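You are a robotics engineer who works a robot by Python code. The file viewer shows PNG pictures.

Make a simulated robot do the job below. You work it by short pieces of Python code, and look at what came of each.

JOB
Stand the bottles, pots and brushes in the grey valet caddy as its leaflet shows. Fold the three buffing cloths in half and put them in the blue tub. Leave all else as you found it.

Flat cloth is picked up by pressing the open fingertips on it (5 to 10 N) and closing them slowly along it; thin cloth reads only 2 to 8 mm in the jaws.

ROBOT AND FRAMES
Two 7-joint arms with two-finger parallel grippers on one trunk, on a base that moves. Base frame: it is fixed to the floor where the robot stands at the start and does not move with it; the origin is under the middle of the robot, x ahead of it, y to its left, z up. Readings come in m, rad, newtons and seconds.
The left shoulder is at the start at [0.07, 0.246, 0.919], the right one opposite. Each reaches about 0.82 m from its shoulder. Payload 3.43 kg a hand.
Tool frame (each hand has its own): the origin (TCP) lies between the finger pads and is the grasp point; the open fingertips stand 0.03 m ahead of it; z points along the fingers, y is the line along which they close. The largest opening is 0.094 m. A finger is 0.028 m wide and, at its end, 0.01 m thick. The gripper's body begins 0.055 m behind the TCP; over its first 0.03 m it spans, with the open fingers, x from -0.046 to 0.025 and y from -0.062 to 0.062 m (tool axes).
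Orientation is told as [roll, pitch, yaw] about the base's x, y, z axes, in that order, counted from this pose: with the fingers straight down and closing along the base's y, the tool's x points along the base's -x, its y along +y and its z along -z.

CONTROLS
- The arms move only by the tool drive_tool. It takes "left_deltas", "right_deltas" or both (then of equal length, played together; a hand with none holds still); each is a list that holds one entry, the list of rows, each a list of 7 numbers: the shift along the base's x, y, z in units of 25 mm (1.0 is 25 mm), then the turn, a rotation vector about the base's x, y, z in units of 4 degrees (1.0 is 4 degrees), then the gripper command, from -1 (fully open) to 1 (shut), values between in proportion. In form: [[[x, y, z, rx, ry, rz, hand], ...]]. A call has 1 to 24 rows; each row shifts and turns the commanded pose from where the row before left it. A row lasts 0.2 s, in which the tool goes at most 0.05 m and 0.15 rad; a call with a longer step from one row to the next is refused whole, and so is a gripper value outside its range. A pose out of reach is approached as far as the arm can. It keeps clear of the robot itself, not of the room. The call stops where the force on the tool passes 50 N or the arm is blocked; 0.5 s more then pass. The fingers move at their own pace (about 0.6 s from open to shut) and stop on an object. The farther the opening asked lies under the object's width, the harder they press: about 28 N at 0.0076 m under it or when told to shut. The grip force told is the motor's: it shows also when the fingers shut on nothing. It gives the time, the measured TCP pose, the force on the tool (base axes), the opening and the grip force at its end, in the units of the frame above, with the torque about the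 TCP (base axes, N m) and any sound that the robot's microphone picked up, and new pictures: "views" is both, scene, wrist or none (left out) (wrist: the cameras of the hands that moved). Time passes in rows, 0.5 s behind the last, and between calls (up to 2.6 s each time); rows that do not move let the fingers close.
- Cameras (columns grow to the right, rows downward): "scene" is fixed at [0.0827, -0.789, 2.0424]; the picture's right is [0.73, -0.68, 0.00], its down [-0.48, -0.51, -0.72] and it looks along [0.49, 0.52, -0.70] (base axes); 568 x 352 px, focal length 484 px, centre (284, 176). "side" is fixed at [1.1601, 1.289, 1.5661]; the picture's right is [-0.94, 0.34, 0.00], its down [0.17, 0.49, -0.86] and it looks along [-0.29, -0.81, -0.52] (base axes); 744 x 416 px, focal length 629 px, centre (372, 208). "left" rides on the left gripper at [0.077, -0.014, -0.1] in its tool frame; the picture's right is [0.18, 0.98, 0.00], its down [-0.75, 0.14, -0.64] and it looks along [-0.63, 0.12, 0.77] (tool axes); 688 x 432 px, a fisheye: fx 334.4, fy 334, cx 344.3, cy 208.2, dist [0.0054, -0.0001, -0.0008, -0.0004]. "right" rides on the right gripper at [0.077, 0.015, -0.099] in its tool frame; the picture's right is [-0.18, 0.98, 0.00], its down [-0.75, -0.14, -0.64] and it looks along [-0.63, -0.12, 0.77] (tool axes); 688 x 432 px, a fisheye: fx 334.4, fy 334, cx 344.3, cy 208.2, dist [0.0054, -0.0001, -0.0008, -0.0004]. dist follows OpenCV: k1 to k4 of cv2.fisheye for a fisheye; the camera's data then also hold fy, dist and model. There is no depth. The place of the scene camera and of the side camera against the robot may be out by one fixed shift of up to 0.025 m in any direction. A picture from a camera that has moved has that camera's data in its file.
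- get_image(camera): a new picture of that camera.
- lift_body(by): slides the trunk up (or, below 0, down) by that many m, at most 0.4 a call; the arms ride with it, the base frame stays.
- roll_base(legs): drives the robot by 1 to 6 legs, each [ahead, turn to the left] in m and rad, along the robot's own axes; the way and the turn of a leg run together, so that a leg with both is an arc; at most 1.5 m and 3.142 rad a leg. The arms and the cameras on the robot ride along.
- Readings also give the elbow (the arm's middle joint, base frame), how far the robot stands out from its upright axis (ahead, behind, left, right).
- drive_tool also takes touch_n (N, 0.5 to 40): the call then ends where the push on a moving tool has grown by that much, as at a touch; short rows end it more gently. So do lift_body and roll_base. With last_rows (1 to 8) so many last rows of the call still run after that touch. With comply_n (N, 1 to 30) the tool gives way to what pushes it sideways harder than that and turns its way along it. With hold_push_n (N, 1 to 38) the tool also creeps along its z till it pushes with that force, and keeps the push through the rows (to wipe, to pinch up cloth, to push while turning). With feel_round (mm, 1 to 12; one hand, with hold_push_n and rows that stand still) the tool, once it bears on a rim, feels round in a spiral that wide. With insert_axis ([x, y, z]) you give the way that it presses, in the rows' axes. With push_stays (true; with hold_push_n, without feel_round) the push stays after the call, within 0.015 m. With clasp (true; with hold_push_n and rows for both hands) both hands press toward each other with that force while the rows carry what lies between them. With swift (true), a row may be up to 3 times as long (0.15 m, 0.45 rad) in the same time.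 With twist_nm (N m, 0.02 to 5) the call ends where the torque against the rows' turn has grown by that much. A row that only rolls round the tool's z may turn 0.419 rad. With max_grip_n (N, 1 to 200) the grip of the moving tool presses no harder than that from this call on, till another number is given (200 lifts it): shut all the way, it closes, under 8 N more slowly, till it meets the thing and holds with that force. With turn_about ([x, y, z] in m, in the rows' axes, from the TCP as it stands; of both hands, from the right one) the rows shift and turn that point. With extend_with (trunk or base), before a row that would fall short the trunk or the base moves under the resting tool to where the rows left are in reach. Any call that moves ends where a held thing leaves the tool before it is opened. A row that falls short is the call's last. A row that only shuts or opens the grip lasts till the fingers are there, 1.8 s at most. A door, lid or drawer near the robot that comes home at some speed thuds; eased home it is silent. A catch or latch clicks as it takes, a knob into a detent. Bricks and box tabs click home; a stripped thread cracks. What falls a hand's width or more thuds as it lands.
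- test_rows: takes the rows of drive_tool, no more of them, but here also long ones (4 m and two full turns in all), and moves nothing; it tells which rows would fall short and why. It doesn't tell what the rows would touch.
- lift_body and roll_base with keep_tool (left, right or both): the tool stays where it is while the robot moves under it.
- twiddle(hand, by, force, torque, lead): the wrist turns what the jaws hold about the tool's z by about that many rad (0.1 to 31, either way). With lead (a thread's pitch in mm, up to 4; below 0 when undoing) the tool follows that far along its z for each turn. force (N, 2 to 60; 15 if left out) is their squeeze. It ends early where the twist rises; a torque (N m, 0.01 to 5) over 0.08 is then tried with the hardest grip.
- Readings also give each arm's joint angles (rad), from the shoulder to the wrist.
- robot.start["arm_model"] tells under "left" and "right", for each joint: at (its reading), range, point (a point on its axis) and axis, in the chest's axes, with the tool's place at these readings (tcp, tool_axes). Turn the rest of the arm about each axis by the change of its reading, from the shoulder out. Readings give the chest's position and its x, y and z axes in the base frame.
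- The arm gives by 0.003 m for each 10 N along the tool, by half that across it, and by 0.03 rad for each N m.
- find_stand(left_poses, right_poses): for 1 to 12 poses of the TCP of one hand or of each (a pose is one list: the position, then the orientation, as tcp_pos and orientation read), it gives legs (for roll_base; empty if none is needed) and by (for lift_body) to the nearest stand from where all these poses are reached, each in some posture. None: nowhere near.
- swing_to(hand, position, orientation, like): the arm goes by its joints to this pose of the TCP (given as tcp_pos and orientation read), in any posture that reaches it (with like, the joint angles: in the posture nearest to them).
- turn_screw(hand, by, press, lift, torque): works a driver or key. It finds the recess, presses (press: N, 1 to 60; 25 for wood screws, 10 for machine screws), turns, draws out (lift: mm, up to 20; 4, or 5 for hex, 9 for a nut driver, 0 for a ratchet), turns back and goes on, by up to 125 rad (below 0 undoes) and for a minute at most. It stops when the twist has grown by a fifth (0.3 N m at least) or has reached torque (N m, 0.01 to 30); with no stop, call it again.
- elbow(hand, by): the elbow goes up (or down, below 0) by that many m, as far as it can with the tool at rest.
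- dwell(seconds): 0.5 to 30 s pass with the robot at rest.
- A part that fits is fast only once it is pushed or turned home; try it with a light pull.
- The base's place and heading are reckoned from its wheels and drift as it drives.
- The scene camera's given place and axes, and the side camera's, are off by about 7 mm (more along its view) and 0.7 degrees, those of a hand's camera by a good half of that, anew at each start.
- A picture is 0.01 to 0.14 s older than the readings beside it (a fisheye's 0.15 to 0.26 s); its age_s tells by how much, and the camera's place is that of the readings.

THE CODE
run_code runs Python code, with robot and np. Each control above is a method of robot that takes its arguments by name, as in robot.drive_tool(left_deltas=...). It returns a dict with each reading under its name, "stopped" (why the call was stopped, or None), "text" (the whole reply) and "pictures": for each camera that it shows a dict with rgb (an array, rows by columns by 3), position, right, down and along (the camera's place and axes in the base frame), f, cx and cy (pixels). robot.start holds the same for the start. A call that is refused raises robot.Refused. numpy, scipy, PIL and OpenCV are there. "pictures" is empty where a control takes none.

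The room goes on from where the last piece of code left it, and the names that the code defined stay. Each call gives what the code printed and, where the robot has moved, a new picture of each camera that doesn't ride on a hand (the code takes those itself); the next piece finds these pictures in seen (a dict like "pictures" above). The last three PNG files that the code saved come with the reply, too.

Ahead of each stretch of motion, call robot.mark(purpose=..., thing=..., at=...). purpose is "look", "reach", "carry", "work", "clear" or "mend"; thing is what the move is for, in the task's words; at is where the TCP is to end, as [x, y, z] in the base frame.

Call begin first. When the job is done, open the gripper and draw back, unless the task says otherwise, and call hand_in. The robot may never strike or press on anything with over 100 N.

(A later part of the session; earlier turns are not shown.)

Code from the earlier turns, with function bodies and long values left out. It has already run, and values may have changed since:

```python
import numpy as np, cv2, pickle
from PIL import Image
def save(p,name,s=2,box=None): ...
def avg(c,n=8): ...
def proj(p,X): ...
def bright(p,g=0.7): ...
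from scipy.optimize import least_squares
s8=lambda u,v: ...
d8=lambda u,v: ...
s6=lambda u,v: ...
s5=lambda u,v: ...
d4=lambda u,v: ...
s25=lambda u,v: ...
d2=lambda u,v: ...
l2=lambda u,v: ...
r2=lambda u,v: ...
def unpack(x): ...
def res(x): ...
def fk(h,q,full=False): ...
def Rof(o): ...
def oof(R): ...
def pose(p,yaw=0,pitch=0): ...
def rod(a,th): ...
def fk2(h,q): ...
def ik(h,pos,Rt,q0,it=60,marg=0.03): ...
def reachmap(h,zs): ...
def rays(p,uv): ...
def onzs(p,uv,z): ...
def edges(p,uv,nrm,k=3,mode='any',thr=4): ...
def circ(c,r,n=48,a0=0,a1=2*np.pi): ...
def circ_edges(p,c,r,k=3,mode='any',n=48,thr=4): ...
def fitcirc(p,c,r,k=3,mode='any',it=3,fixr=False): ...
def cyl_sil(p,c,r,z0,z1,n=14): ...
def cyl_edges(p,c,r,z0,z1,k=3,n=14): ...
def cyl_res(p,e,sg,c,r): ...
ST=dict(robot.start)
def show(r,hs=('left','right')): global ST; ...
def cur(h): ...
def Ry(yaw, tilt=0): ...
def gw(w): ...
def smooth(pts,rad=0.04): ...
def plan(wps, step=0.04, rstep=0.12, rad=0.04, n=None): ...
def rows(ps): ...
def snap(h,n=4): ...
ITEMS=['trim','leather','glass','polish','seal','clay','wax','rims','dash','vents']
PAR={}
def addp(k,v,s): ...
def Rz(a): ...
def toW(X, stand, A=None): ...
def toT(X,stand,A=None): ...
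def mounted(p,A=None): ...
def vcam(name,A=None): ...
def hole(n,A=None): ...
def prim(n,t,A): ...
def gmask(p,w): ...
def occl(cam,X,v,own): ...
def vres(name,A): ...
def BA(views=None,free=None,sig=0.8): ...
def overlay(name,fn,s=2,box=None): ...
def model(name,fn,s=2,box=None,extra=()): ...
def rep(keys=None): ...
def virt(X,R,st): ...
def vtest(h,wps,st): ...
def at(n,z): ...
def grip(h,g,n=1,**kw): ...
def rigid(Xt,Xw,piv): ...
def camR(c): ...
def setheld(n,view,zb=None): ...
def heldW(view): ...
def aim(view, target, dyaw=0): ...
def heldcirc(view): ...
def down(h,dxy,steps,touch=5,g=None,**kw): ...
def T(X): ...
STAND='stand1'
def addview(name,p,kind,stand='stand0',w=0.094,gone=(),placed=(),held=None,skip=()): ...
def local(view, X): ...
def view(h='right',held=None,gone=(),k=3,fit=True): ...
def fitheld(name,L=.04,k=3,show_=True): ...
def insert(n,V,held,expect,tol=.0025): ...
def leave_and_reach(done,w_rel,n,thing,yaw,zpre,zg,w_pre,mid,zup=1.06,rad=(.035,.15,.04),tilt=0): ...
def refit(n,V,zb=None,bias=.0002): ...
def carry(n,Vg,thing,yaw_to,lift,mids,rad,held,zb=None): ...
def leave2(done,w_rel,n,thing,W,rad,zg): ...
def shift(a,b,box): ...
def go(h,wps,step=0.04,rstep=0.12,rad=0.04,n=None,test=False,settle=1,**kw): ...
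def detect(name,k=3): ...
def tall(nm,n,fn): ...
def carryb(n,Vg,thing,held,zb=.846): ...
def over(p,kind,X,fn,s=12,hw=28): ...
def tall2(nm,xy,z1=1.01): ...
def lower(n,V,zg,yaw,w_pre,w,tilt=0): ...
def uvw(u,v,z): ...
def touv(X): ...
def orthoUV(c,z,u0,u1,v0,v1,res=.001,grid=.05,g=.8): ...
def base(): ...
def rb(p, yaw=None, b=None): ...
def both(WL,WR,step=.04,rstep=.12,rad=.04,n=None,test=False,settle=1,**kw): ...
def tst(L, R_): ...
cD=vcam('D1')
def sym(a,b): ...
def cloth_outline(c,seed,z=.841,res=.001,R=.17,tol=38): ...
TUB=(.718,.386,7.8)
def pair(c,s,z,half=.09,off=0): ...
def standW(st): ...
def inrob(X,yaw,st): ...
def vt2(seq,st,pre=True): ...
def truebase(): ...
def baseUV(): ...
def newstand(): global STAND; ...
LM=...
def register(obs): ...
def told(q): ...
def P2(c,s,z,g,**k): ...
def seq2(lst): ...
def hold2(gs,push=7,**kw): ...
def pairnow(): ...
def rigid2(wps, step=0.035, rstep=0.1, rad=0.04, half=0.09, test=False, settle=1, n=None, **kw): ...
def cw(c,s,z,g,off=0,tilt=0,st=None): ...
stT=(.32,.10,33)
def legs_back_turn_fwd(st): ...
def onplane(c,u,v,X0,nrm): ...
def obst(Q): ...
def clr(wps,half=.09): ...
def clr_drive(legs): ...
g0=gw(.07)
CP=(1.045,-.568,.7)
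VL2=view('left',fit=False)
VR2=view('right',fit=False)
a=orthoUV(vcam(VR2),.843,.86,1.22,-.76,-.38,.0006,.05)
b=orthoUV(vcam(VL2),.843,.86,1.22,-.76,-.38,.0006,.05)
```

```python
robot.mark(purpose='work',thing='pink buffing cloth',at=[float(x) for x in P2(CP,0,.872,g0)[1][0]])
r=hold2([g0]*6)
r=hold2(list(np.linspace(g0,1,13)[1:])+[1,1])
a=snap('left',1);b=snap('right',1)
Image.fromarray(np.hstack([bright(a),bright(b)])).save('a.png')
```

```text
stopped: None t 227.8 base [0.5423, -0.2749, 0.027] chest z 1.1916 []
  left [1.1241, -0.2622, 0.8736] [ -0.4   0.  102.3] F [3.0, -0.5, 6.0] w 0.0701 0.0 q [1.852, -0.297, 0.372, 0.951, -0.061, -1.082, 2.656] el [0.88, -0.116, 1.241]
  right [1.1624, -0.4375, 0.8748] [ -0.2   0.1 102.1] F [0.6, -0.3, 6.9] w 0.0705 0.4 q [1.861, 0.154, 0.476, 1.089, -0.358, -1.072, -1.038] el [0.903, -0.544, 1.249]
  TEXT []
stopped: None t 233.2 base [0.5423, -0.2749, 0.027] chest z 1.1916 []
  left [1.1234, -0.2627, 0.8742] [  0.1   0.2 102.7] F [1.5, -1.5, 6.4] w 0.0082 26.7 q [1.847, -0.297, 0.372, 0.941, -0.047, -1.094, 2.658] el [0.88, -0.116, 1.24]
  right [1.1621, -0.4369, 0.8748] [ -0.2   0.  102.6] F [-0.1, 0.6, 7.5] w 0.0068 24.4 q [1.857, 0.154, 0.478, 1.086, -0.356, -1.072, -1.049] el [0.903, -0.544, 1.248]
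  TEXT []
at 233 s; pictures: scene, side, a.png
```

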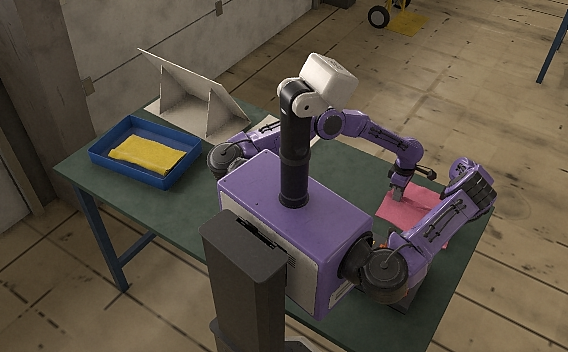

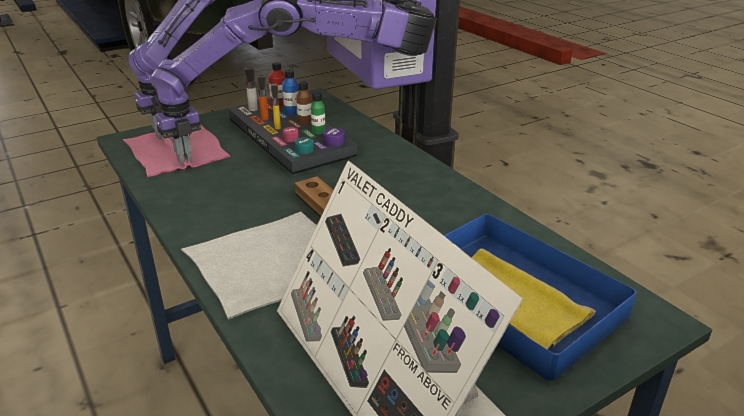

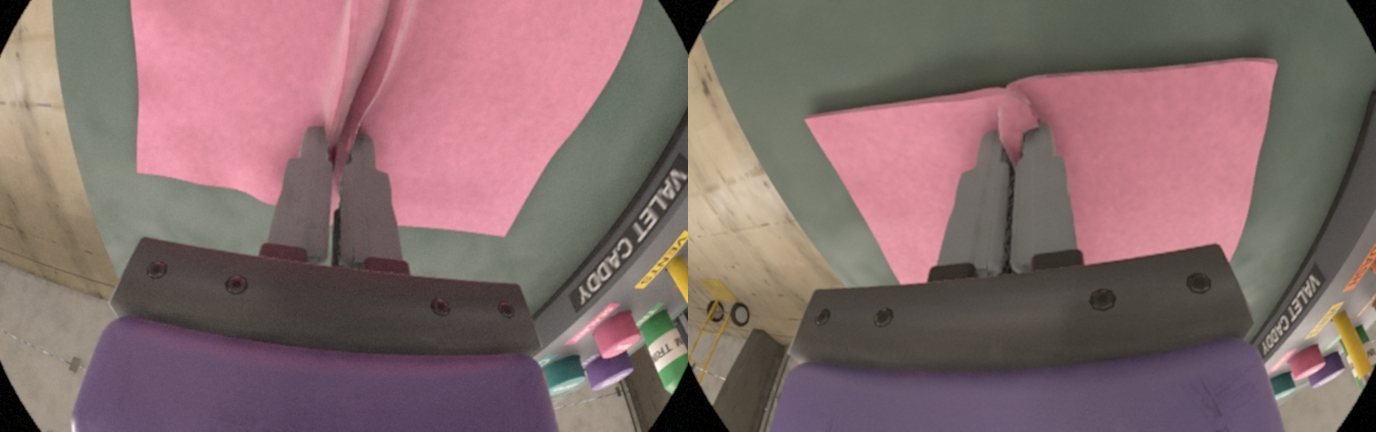

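```python
W=seq2([P2(CP,0,1.0,1),P2(CP,0,1.06,1),P2(CP,-.02,1.175,1)])
t=both(*W,step=.02,settle=2,test=True);print(t)
if t.startswith('every'):
    r=both(*W,step=.02,settle=2)
    a=snap('left',1);b=snap('right',1)
    Image.fromarray(np.hstack([bright(a),bright(b)])).save('a.png')
    save(bright(avg('side',3)),'b.png',3,(60,0,380,200))
```

```text
every row is in reach
stopped: None t 237.1 base [0.5423, -0.2749, 0.027] chest z 1.1904 []
  left [1.104, -0.2666, 1.1708] [ -0.1   0.1 102.2] F [1.1, -4.7, -1.2] w 0.008 26.2 q [2.402, -0.192, 0.571, 0.995, 0.269, -1.709, 2.869] el [0.816, -0.093, 1.381]
  right [1.1424, -0.4421, 1.1686] [  0.3  -0.2 102.2] F [-0.8, 4.2, 0.2] w 0.0065 22.8 q [2.403, 0.216, 0.541, 1.148, 0.012, -1.703, -0.855] el [0.831, -0.562, 1.385]
at 237 s; pictures: scene, side, a.png, b.png
```

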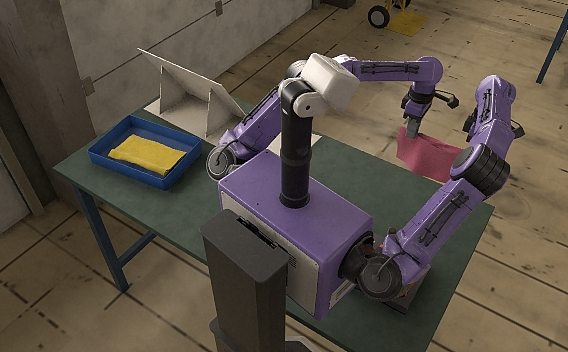

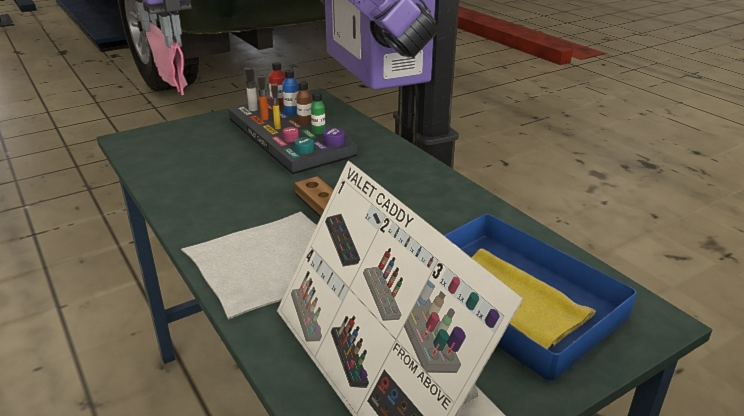

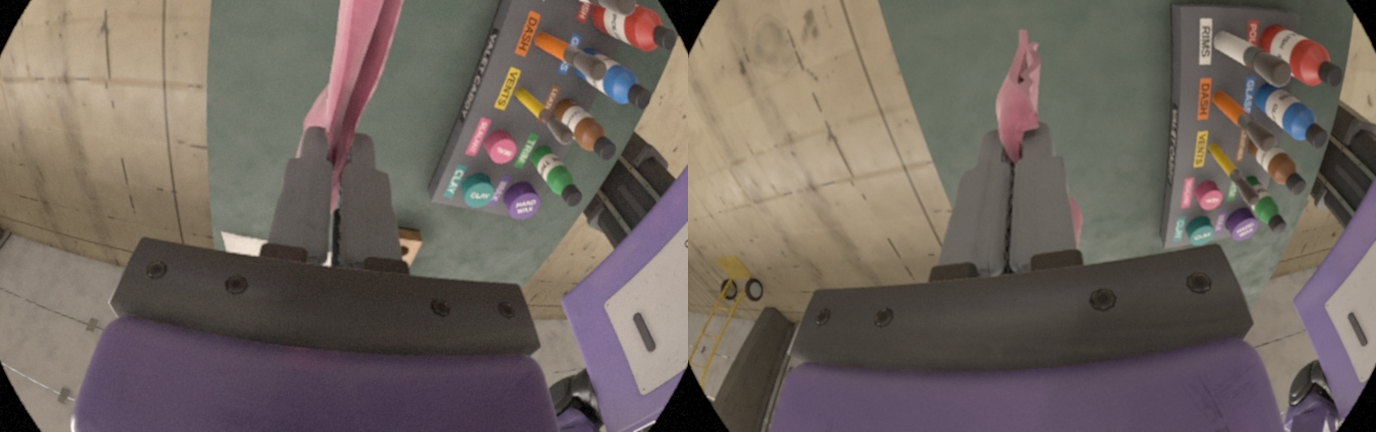

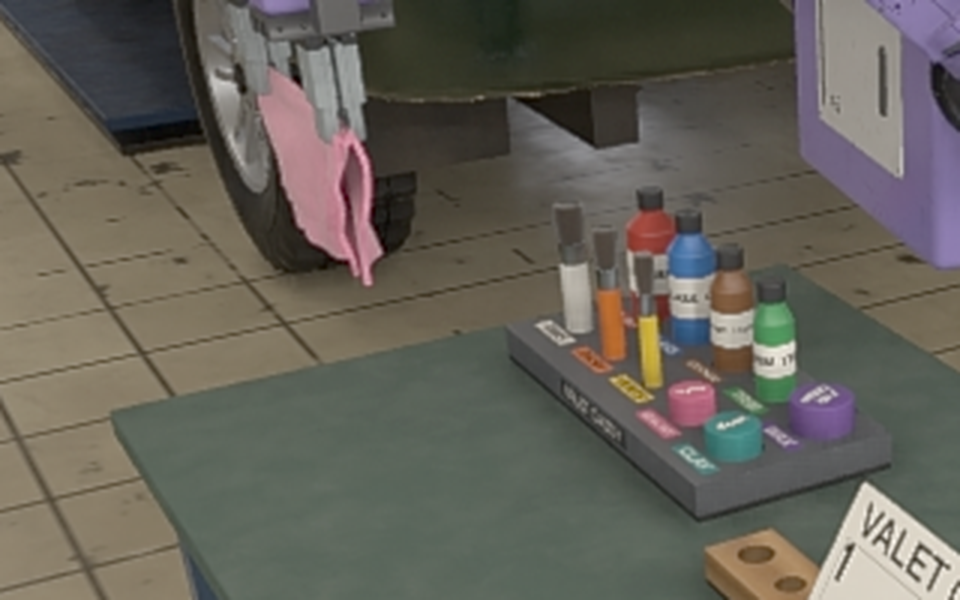

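```python
wp=[cw(TUB,.07,1.185,1,st=stT)]
print(wp,pairnow())
print(rigid2(wp,step=.025,rstep=.07,settle=0,test=True));print(clr(wp))
legs=legs_back_turn_fwd(stT);print(legs)
print({n:(round(prim(n,'top',PAR)[0][2]-prim(n,'base',PAR)[0][2],3)) for n in ITEMS})
```

```text
[(array([ 1.0952, -0.2667,  1.185 ]), np.float64(-23.65301395314678), 1, 0)] (array([ 1.1232, -0.3543,  1.1697]), np.float64(12.34200814799705), np.float64(0.08982595671630778))
every row is in reach
[0.5395 0.1937]
[[-0.7004504711931688, 0], [0, 0.7534190952915124], [0.640445952585807, 0]]
{'trim': np.float64(0.134), 'leather': np.float64(0.139), 'glass': np.float64(0.148), 'polish': np.float64(0.148), 'seal': np.float64(0.05), 'clay': np.float64(0.049), 'wax': np.float64(0.054), 'rims': np.float64(0.153), 'dash': np.float64(0.152), 'vents': np.float64(0.152)}
at 237 s; pictures: scene, side
```

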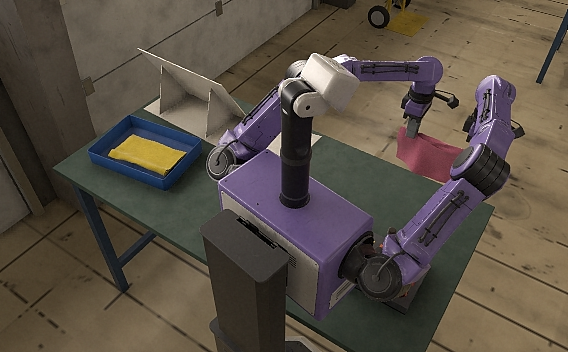

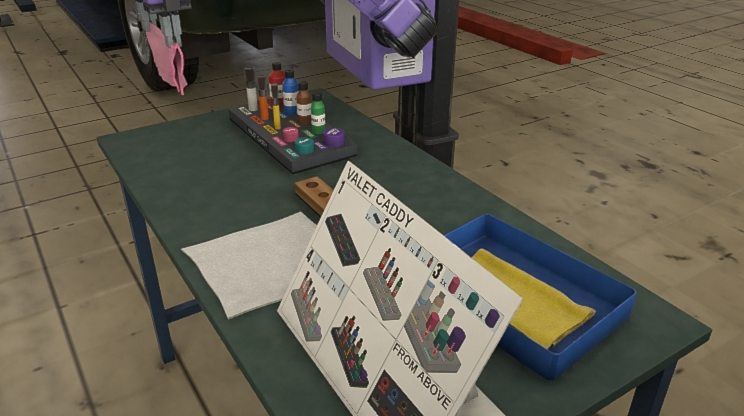

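```python
robot.mark(purpose='carry',thing='pink buffing cloth',at=[float(x) for x in P2(TUB,-.036,.90,1)[1][0]])
r=rigid2(wp,step=.025,rstep=.07,settle=0)
legs=legs_back_turn_fwd(stT);legs[1][1]/=1.018
c=clr_drive([legs[0],[0,legs[1][1]*1.018],legs[2]]);print(c)
if r['stopped'] is None and c[0][0]>.04 and c[0][1]>.1 and ST['left_width']>.004 and ST['right_width']>.004:
    tb=baseUV()
    r=robot.roll_base(legs=legs);show(r);print(r['text'][:300])
    newstand();show(robot.dwell(seconds=.5));print(baseUV(),PAR[STAND])
    VL=view('left',fit=False);VR=view('right',fit=False)
    def lmshow(V,fn):
        cam=vcam(V);im=cv2.resize(bright(cam),None,fx=2,fy=2,interpolation=cv2.INTER_CUBIC)
        for k,X in LM.items():
            q=proj(cam,np.array([X]))[0]*2
            if 0<q[0]<1376 and 0<q[1]<864:
                cv2.circle(im,(int(q[0]),int(q[1])),3,(0,255,0),1);cv2.putText(im,k,(int(q[0])+5,int(q[1])-5),0,.5,(0,255,0),1);print(V,k,q.round(0))
        Image.fromarray(im).save(fn)
    lmshow(VL,'a.png');lmshow(VR,'b.png')
```

```text
stopped: None t 239.9 base [0.5423, -0.2749, 0.027] chest z 1.1908 []
  left [1.1314, -0.1849, 1.1854] [ 0.2 -0.1 66.5] F [-1.0, -4.1, -0.5] w 0.008 26.2 q [2.344, 0.016, 0.654, 0.983, 0.101, -1.805, 2.225] el [0.831, -0.036, 1.376]
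  right [1.0604, -0.3495, 1.1853] [ 0.1 -0.1 66.7] F [2.3, 1.8, 0.4] w 0.0053 20.3 q [2.669, 0.038, 0.508, 1.445, 0.192, -1.55, -0.168] el [0.773, -0.513, 1.437]
(array([0.0977, 0.1563]), array([ 0.32,  0.1 , 33.  ]))
stopped: None t 249.0 base [0.3342, 0.1571, 0.746] chest z 1.1908 []
  left [0.7139, 0.6194, 1.1834] [  0.2   0.  107.5] F [1.8, -3.1, -0.8] w 0.008 26.4 q [2.346, 0.019, 0.656, 0.993, 0.096, -1.796, 2.213] el [0.388, 0.53, 1.377]
  right [0.7708, 0.4489, 1.1841] [  0.3   0.  108.1] F [-0.7, 3.5, -0.1] w 0.0053 20.1 q [2.669, 0.038, 0.508, 1.445, 0.194, -1.55, -0.164] el [0.663, 0.134, 1.437]
time_s: 249.0
left_tcp_pos: [0.7139, 0.6194, 1.1834]
left_orientation: [0.004, 0.0, 1.876]
left_contact_force: [1.8, -3.1, -0.8]
left_torque: [-0.07, 0.08, -0.13]
left_width: 0.008
left_finger_force: 26.4
left_joint angles: [2.346, 0.019, 0.656, 0.993, 0.096, -1.796, 2.213]
left_elbow: [0.388, 0.53,
stopped: None t 249.9 base [0.3338, 0.1567, 0.748] chest z 1.1908 []
  left [0.7111, 0.6168, 1.1849] [  0.2   0.1 107.4] F [1.6, -1.6, -0.6] w 0.008 26.0 q [2.344, 0.017, 0.656, 0.988, 0.099, -1.801, 2.21] el [0.388, 0.529, 1.376]
  right [0.768, 0.4472, 1.1853] [  0.1  -0.2 108. ] F [-0.1, 1.4, -0.5] w 0.0053 20.0 q [2.667, 0.038, 0.506, 1.443, 0.194, -1.548, -0.164] el [0.663, 0.134, 1.437]
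[ 0.3558  0.0925 31.1425] [-0.0085  0.0146  0.0259  0.0011]
L55 tFL [649. 236.]
L55 tNL [982. 291.]
L55 TNL [997. 372.]
R56 tFL [744. 440.]
R56 tNL [1029.  391.]
R56 TNL [1071.  421.]
at 252 s; pictures: scene, side, a.png, b.png
```

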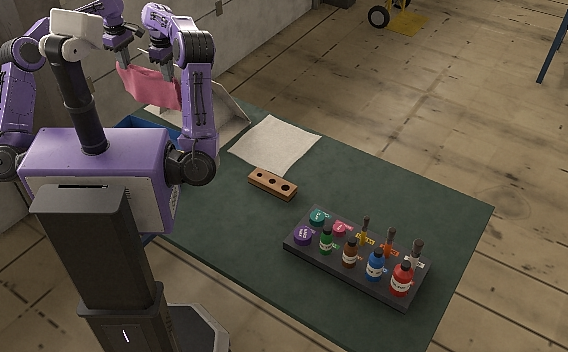

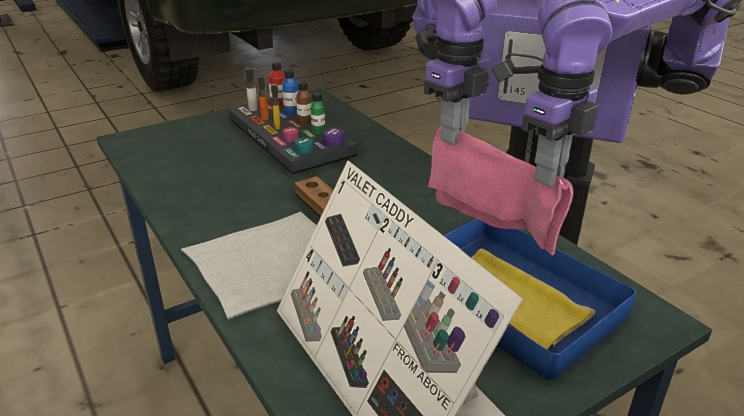

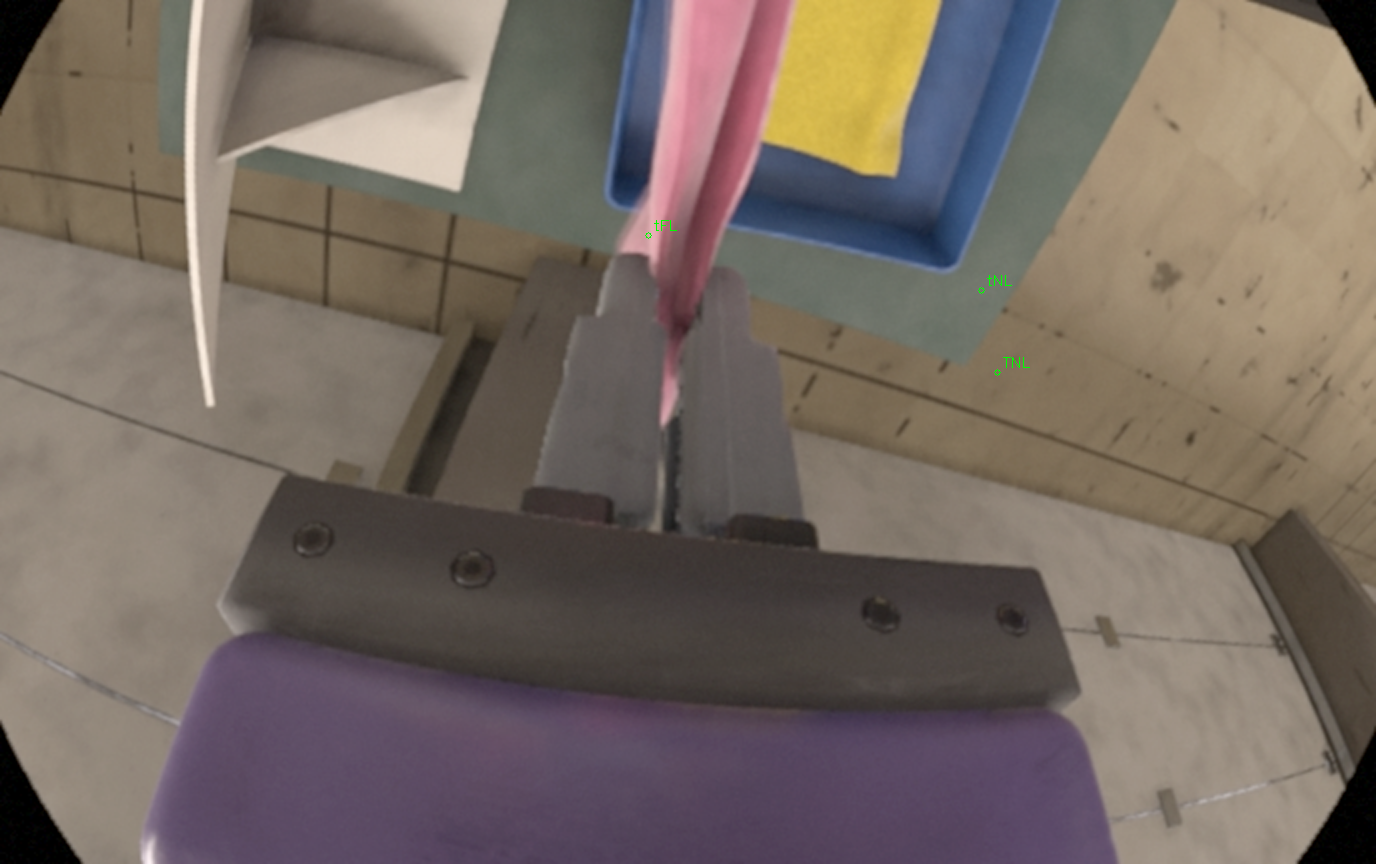

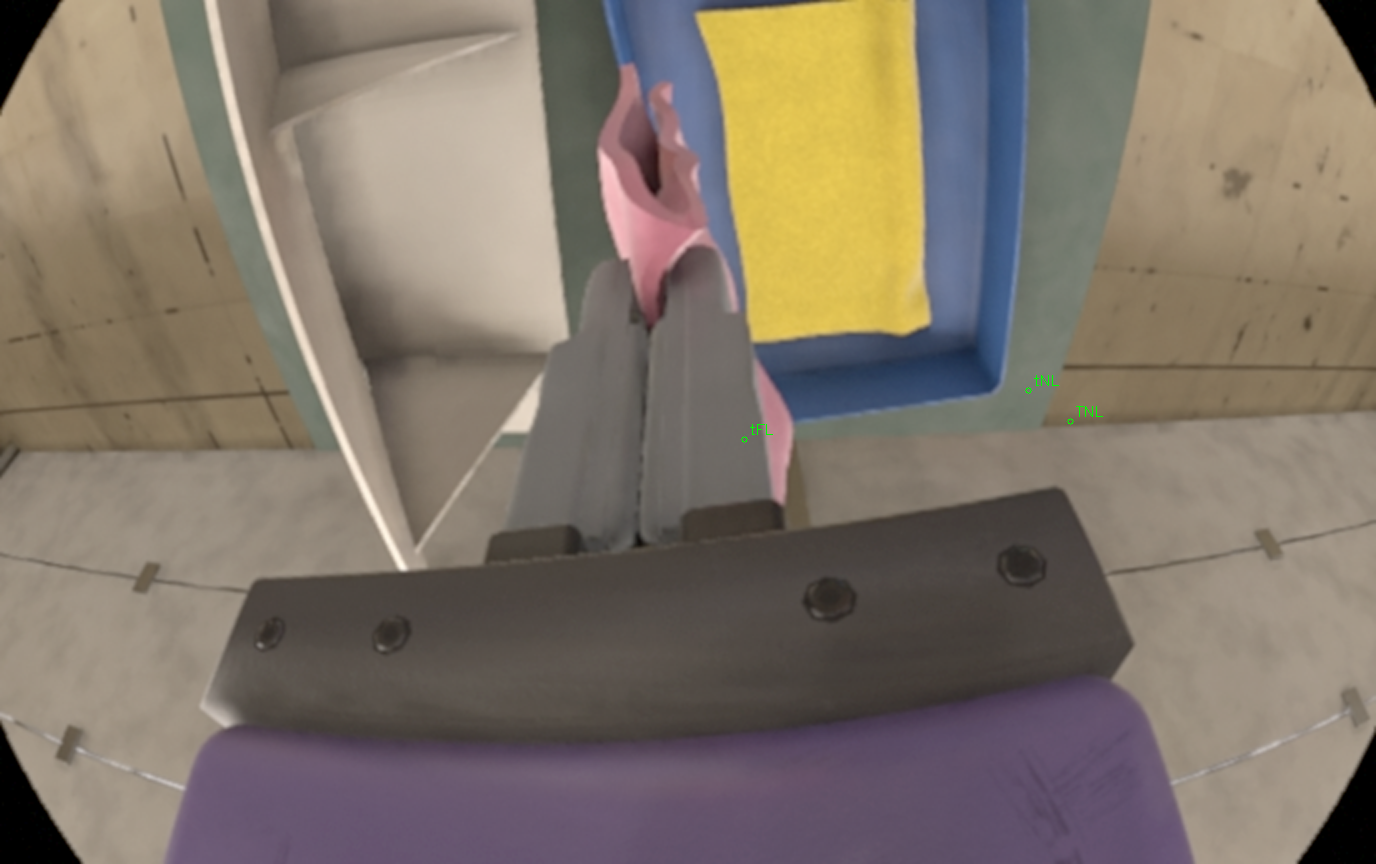

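```python
old=PAR[STAND].copy()
register([(VL,'tFL',(605,208)),(VL,'tNL',(958,273)),(VL,'TNL',(963,364)),(VR,'tNL',(1003,394)),(VR,'TNL',(1042,427))])
def tubbox(im,u1,v1,res,z=None):
    P=[touv(LM[k]) for k in('tFL','tFR','tNR','tNL')]
    cv2.polylines(im,[np.array([[(v1-p[1])/res,(u1-p[0])/res] for p in P]).round().astype(np.int32)],True,(0,255,0),1);return im
ims=[tubbox(orthoUV(vcam(V),.8955,.52,.98,.16,.64,.0007,.05),.98,.64,.0007) for V in(VL,VR)]
Image.fromarray(np.hstack(ims)).save('a.png')
save(bright(avg('side',3)),'b.png',3,(400,90,680,380))
print(touv(toW(cur('left')[0],STAND)),touv(toW(cur('right')[0],STAND)))
```

```text
stand [-0.0096  0.0028  0.0791] was [-0.0085  0.0146  0.0259  0.0011] res mm [ 1.8  2.7 -1.5 -5.5  5.2  0.3 -4.8  1.6 -0.7  0.9]
[ 0.3521  0.0812 34.1876]
[0.7944 0.4791 1.186 ] [0.8251 0.3029 1.1864]
at 252 s; pictures: a.png, b.png
```

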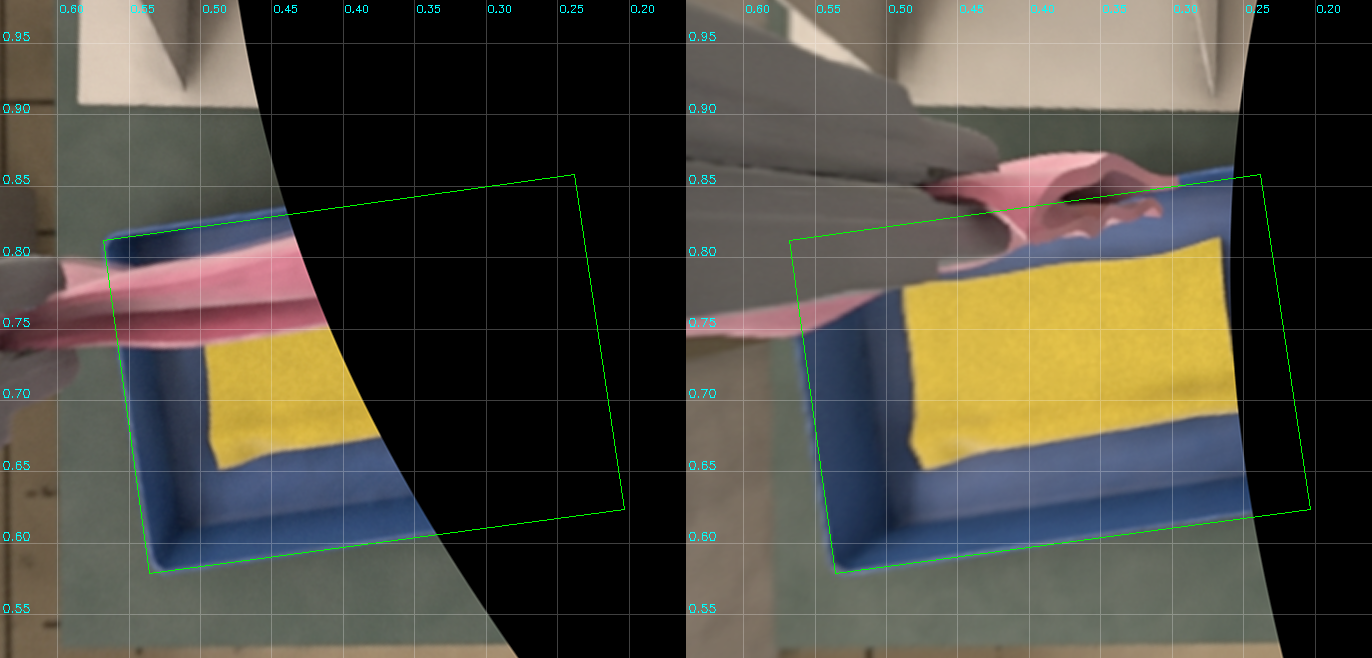

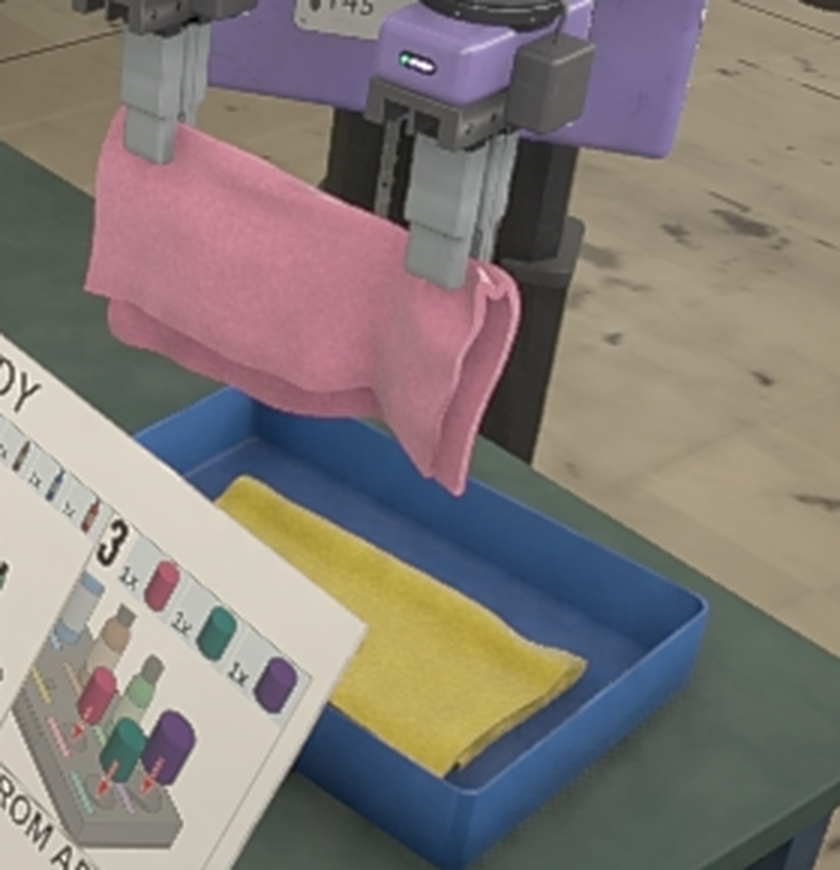

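```python
ims=[orthoUV(vcam(V),.838,.44,1.24,.10,.66,.001,.05) for V in(VL,VR)]
Image.fromarray(np.hstack(ims)).save('a.png')
p=avg('side',3);im=cv2.resize(bright(p),None,fx=3,fy=3,interpolation=cv2.INTER_CUBIC)
for h in('left','right'):
    P,R=cur(h)
    X=toW(np.array([P+R@o for o in([.01,.0125,.03],[-.01,.0125,.03],[.01,-.0125,.03],[-.01,-.0125,.03],[0,0,0],[.025,.062,-.055],[-.046,.062,-.055],[.025,-.062,-.055],[-.046,-.062,-.055])]),STAND)
    for q in proj(cD,X)*3: cv2.circle(im,(int(q[0]),int(q[1])),3,(0,255,0),1)
for k in('tFL','tFR','tNR','tNL','TNL'):
    q=proj(cD,np.array([LM[k]]))[0]*3;cv2.circle(im,(int(q[0]),int(q[1])),3,(0,255,0),1)
Image.fromarray(im[150:1150,1200:2200]).save('b.png')
```

```text
at 252 s; pictures: a.png, b.png
```

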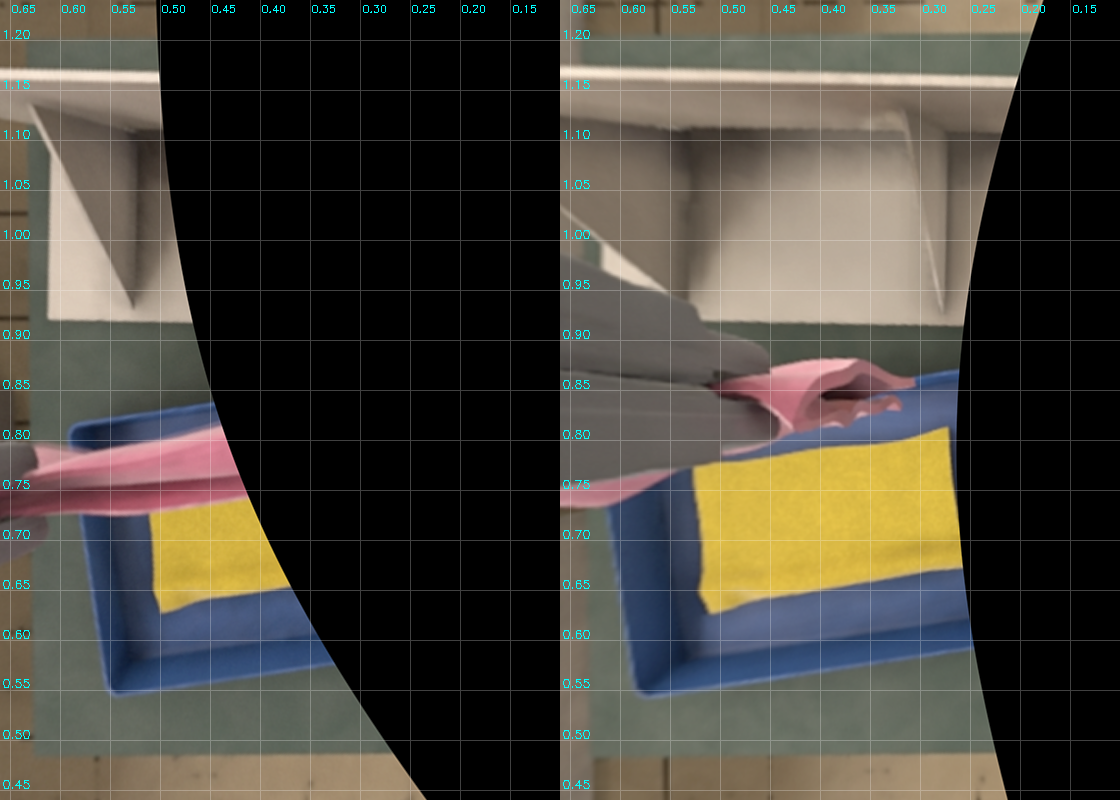

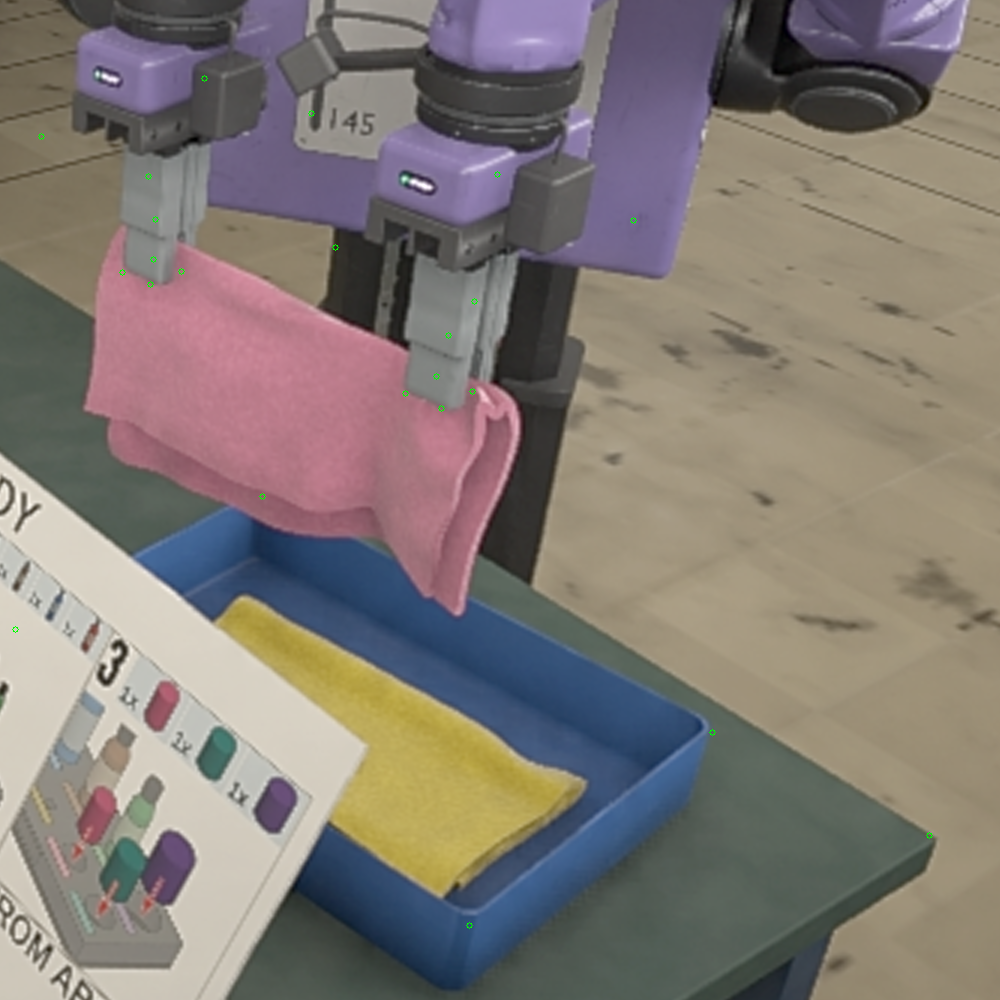

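```python
Pl=toW(cur('left')[0],STAND);Pr=toW(cur('right')[0],STAND);d=(Pl-Pr);d[2]=0;d/=np.linalg.norm(d);nrm=np.array([d[1],-d[0],0])
def hang(px,py,off=0):
    u=(px+1200)/3;v=(py+150)/3
    o=np.array(cD['position']);dirn=np.array(cD['along'])+np.array(cD['right'])*(u-cD['cx'])/cD['f']+np.array(cD['down'])*(v-cD['cy'])/cD['f']
    t=((Pl+nrm*off-o)@nrm)/(dirn@nrm);X=o+t*dirn
    return round((X-(Pl+Pr)/2)@d,3),round(X[2]-Pl[2],3)
for nm,px,py,off in(('far R',87,409,.005),('near R',115,457,-.005),('far mid',280,490,0),('near mid',280,528,-.005),('far L',430,596,.005),('near L',460,612,-.005)):print(nm,hang(px,py,off))
wl=[cw(TUB,.083,1.07,1),cw(TUB,.083,1.008,1),cw(TUB,.048,.981,1),cw(TUB,-.029,.902,1),cw(TUB,-.036,.901,1)]
print(rigid2(wl,step=.014,rad=[.03,.012,.02,.004],settle=2,test=True),clr(wl))
```

```text
far R (np.float64(-0.125), np.float64(-0.126))
near R (np.float64(-0.111), np.float64(-0.155))
far mid (np.float64(0.007), np.float64(-0.122))
near mid (np.float64(0.007), np.float64(-0.148))
far L (np.float64(0.106), np.float64(-0.136))
near L (np.float64(0.118), np.float64(-0.144))
every row is in reach [0.0598 0.4505]
at 252 s; pictures: scene, side
```

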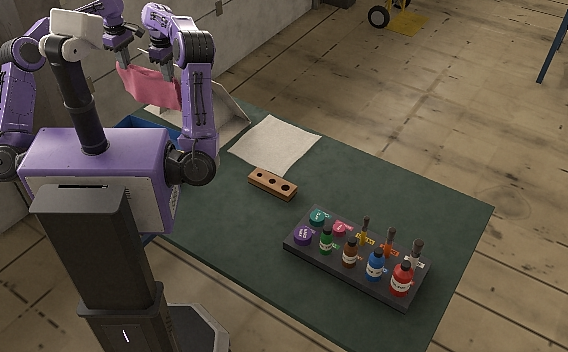

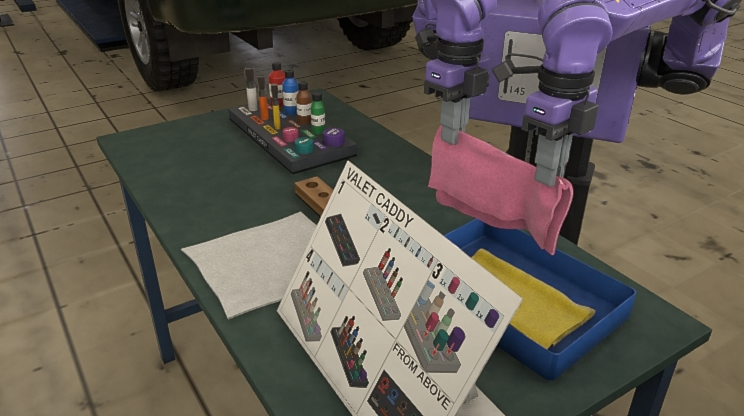

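```python
wl=[cw(TUB,.081,1.07,1),cw(TUB,.081,1.008,1),cw(TUB,.046,.979,1),cw(TUB,-.031,.901,1),cw(TUB,-.038,.900,1)]
robot.mark(purpose='carry',thing='pink buffing cloth',at=[float(x) for x in P2(TUB,-.038,.900,1)[1][0]])
r=rigid2(wl,step=.014,rad=[.03,.012,.02,.004],settle=2)
a=snap('left',1);b=snap('right',1)
Image.fromarray(np.hstack([bright(a),bright(b)])).save('a.png')
save(bright(avg('side',3)),'b.png',4,(420,170,660,390))
```

```text
stopped: None t 258.1 base [0.3338, 0.1567, 0.748] chest z 1.1909 []
  left [0.5874, 0.5884, 0.8989] [ -0.4   0.2 106.4] F [2.3, -4.5, 0.1] w 0.008 25.8 q [2.243, 0.131, 0.389, 1.805, -0.518, -0.705, 2.046] el [0.375, 0.571, 1.349]
  right [0.6385, 0.4164, 0.8991] [  0.   -0.1 106.8] F [-0.3, 4.1, 0.5] w 0.0053 20.2 q [2.372, -0.258, 0.525, 1.901, -0.269, -0.567, -0.047] el [0.646, 0.234, 1.371]
at 258 s; pictures: scene, side, a.png, b.png
```

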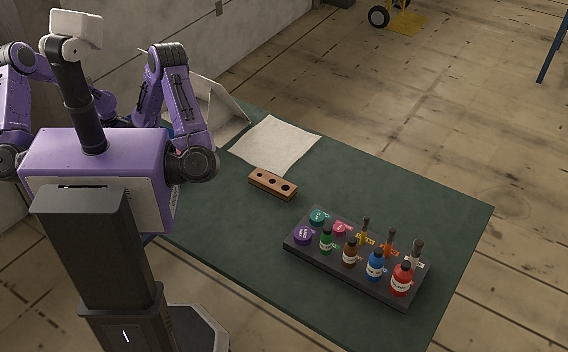

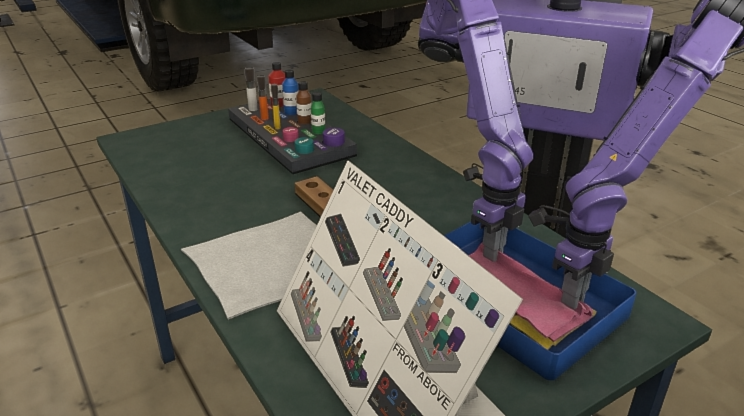

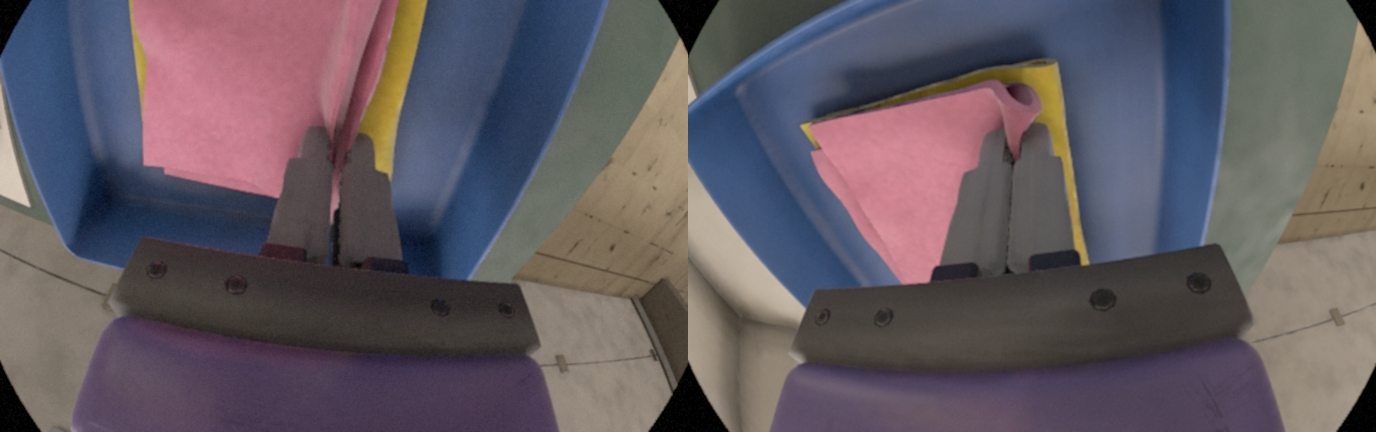

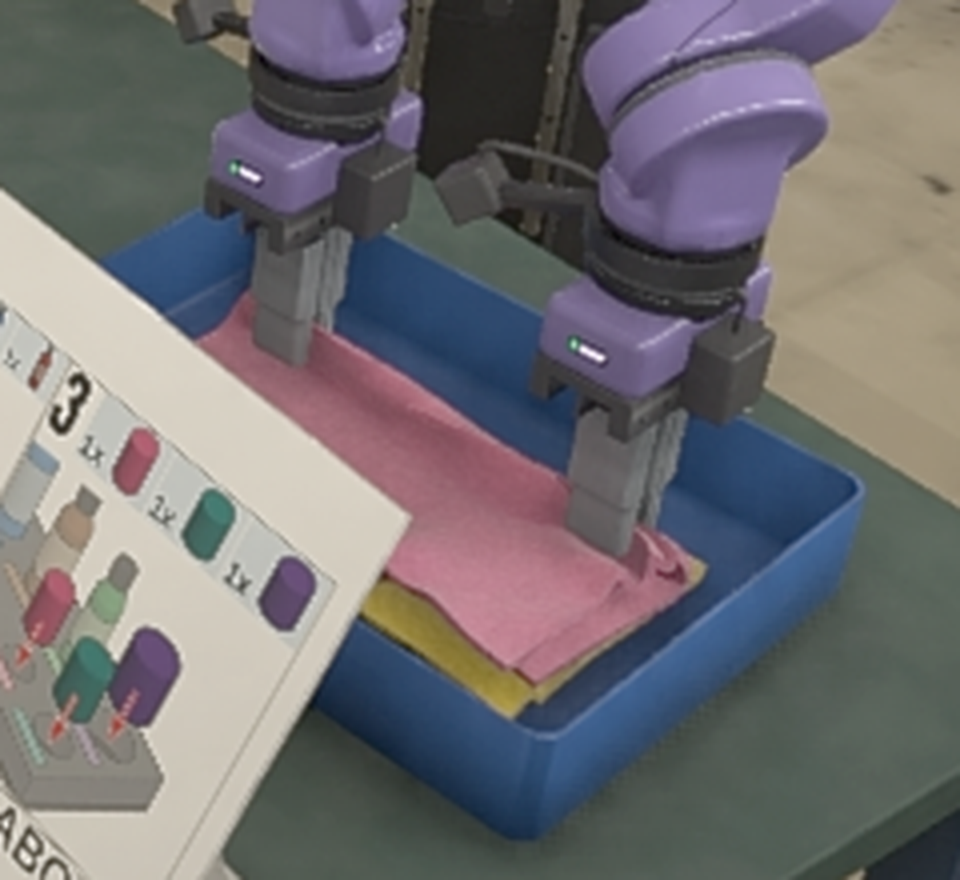

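```python
stW=(.45,-.18,15)
CW=(1.045,.031,0.0)
def sim_legs(b,legs):
    b=np.array([b[0],b[1],np.radians(b[2])])
    for d,a in legs:
        for i in range(40): b=b+[d/40*np.cos(b[2]+a/80),d/40*np.sin(b[2]+a/80),a/40]
    return np.r_[b[:2],np.degrees(b[2])]
def legs_back_turn_arc(st,back):
    b=baseUV()
    f=lambda x:(sim_legs(b,[[-back,0],[0,x[0]],[x[1],x[2]]])-np.array(st))*[1,1,.01]
    x=least_squares(f,[0,.3,0]).x;return [[-float(back),0],[0,float(x[0])],[float(x[1]),float(x[2])]]
for bk in(.3,.35,.4,.45,.5): print(bk,np.round(legs_back_turn_arc(stW,bk),3).tolist())
RDY=(.94,-.065,0.0)
wr=[cw(TUB,-.054,.902,gw(.04))]
wu=[cw(TUB,-.054,.97,gw(.04)),cw(TUB,-.054,1.03,g0),cw(RDY,0,1.14,g0,st=stW)]
print(rigid2(wr+wu,test=True),clr(wr+wu),touv(toW(wu[-1][0],STAND)),wu[-1][1],pairnow())
# reach at the white stand
for st in (stW,(.45,-.2,17),(.44,-.17,15),(.43,-.2,13)):
    print(st,rigid2([cw(TUB,-.054,1.1,g0),cw(CW,0,1.1,g0,off=-.008,st=st),cw(CW,0,.87,g0,off=-.008,st=st)],test=True)[:300])
```

```text
0.3 [[-0.3, 0.0], [0.0, -1.381], [0.375, 1.047]]
0.35 [[-0.35, 0.0], [0.0, -1.188], [0.405, 0.854]]
0.4 [[-0.4, 0.0], [0.0, -1.028], [0.439, 0.693]]
0.45 [[-0.45, 0.0], [0.0, -0.894], [0.476, 0.559]]
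0.5 [[-0.5, 0.0], [0.0, -0.781], [0.516, 0.446]]
every row is in reach [0.0768 0.4496] [0.7771 0.3508 1.1411] 27.857243075785576 (array([0.6129, 0.5024, 0.899 ]), np.float64(16.54631719760104), np.float64(0.08971511856983751))
(0.45, -0.18, 15) every row is in reach
(0.45, -0.2, 17) every row is in reach
(0.44, -0.17, 15) every row is in reach
(0.43, -0.2, 13) every row is in reach
at 258 s; pictures: scene, side
```

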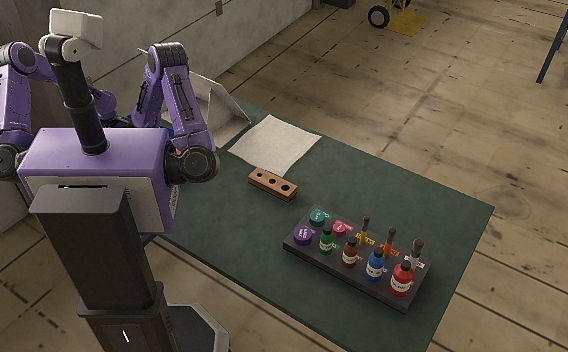

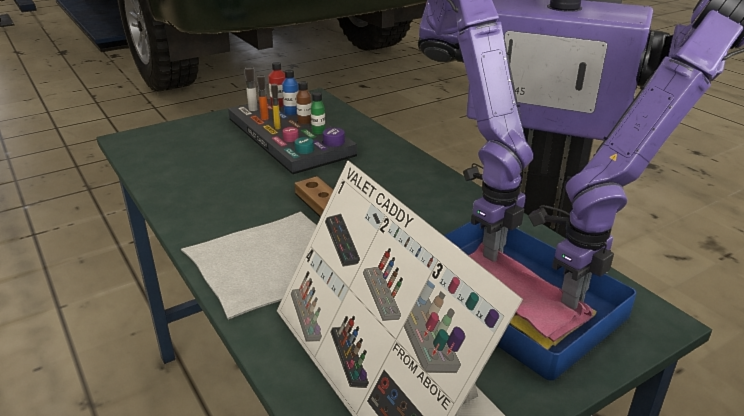

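```python
robot.mark(purpose='clear',thing='pink buffing cloth',at=[float(x) for x in P2(TUB,-.054,1.03,1)[1][0]])
r=rigid2(wr,n=3,settle=1)
a=snap('left',1);b=snap('right',1)
Image.fromarray(np.hstack([bright(a),bright(b)])).save('a.png')
save(bright(avg('side',3)),'b.png',4,(420,170,660,390))
```

```text
stopped: None t 259.7 base [0.3338, 0.1567, 0.748] chest z 1.1906 []
  left [0.5726, 0.5846, 0.9006] [  0.1  -0.5 106.7] F [1.1, -0.3, -0.4] w 0.0399 0.0 q [2.283, 0.126, 0.368, 1.868, -0.531, -0.675, 2.059] el [0.371, 0.566, 1.358]
  right [0.6238, 0.4111, 0.9005] [  0.    0.2 106.2] F [0.6, -0.5, -0.4] w 0.0403 0.1 q [2.393, -0.269, 0.559, 1.932, -0.293, -0.562, 0.017] el [0.639, 0.234, 1.375]
at 260 s; pictures: scene, side, a.png, b.png
```

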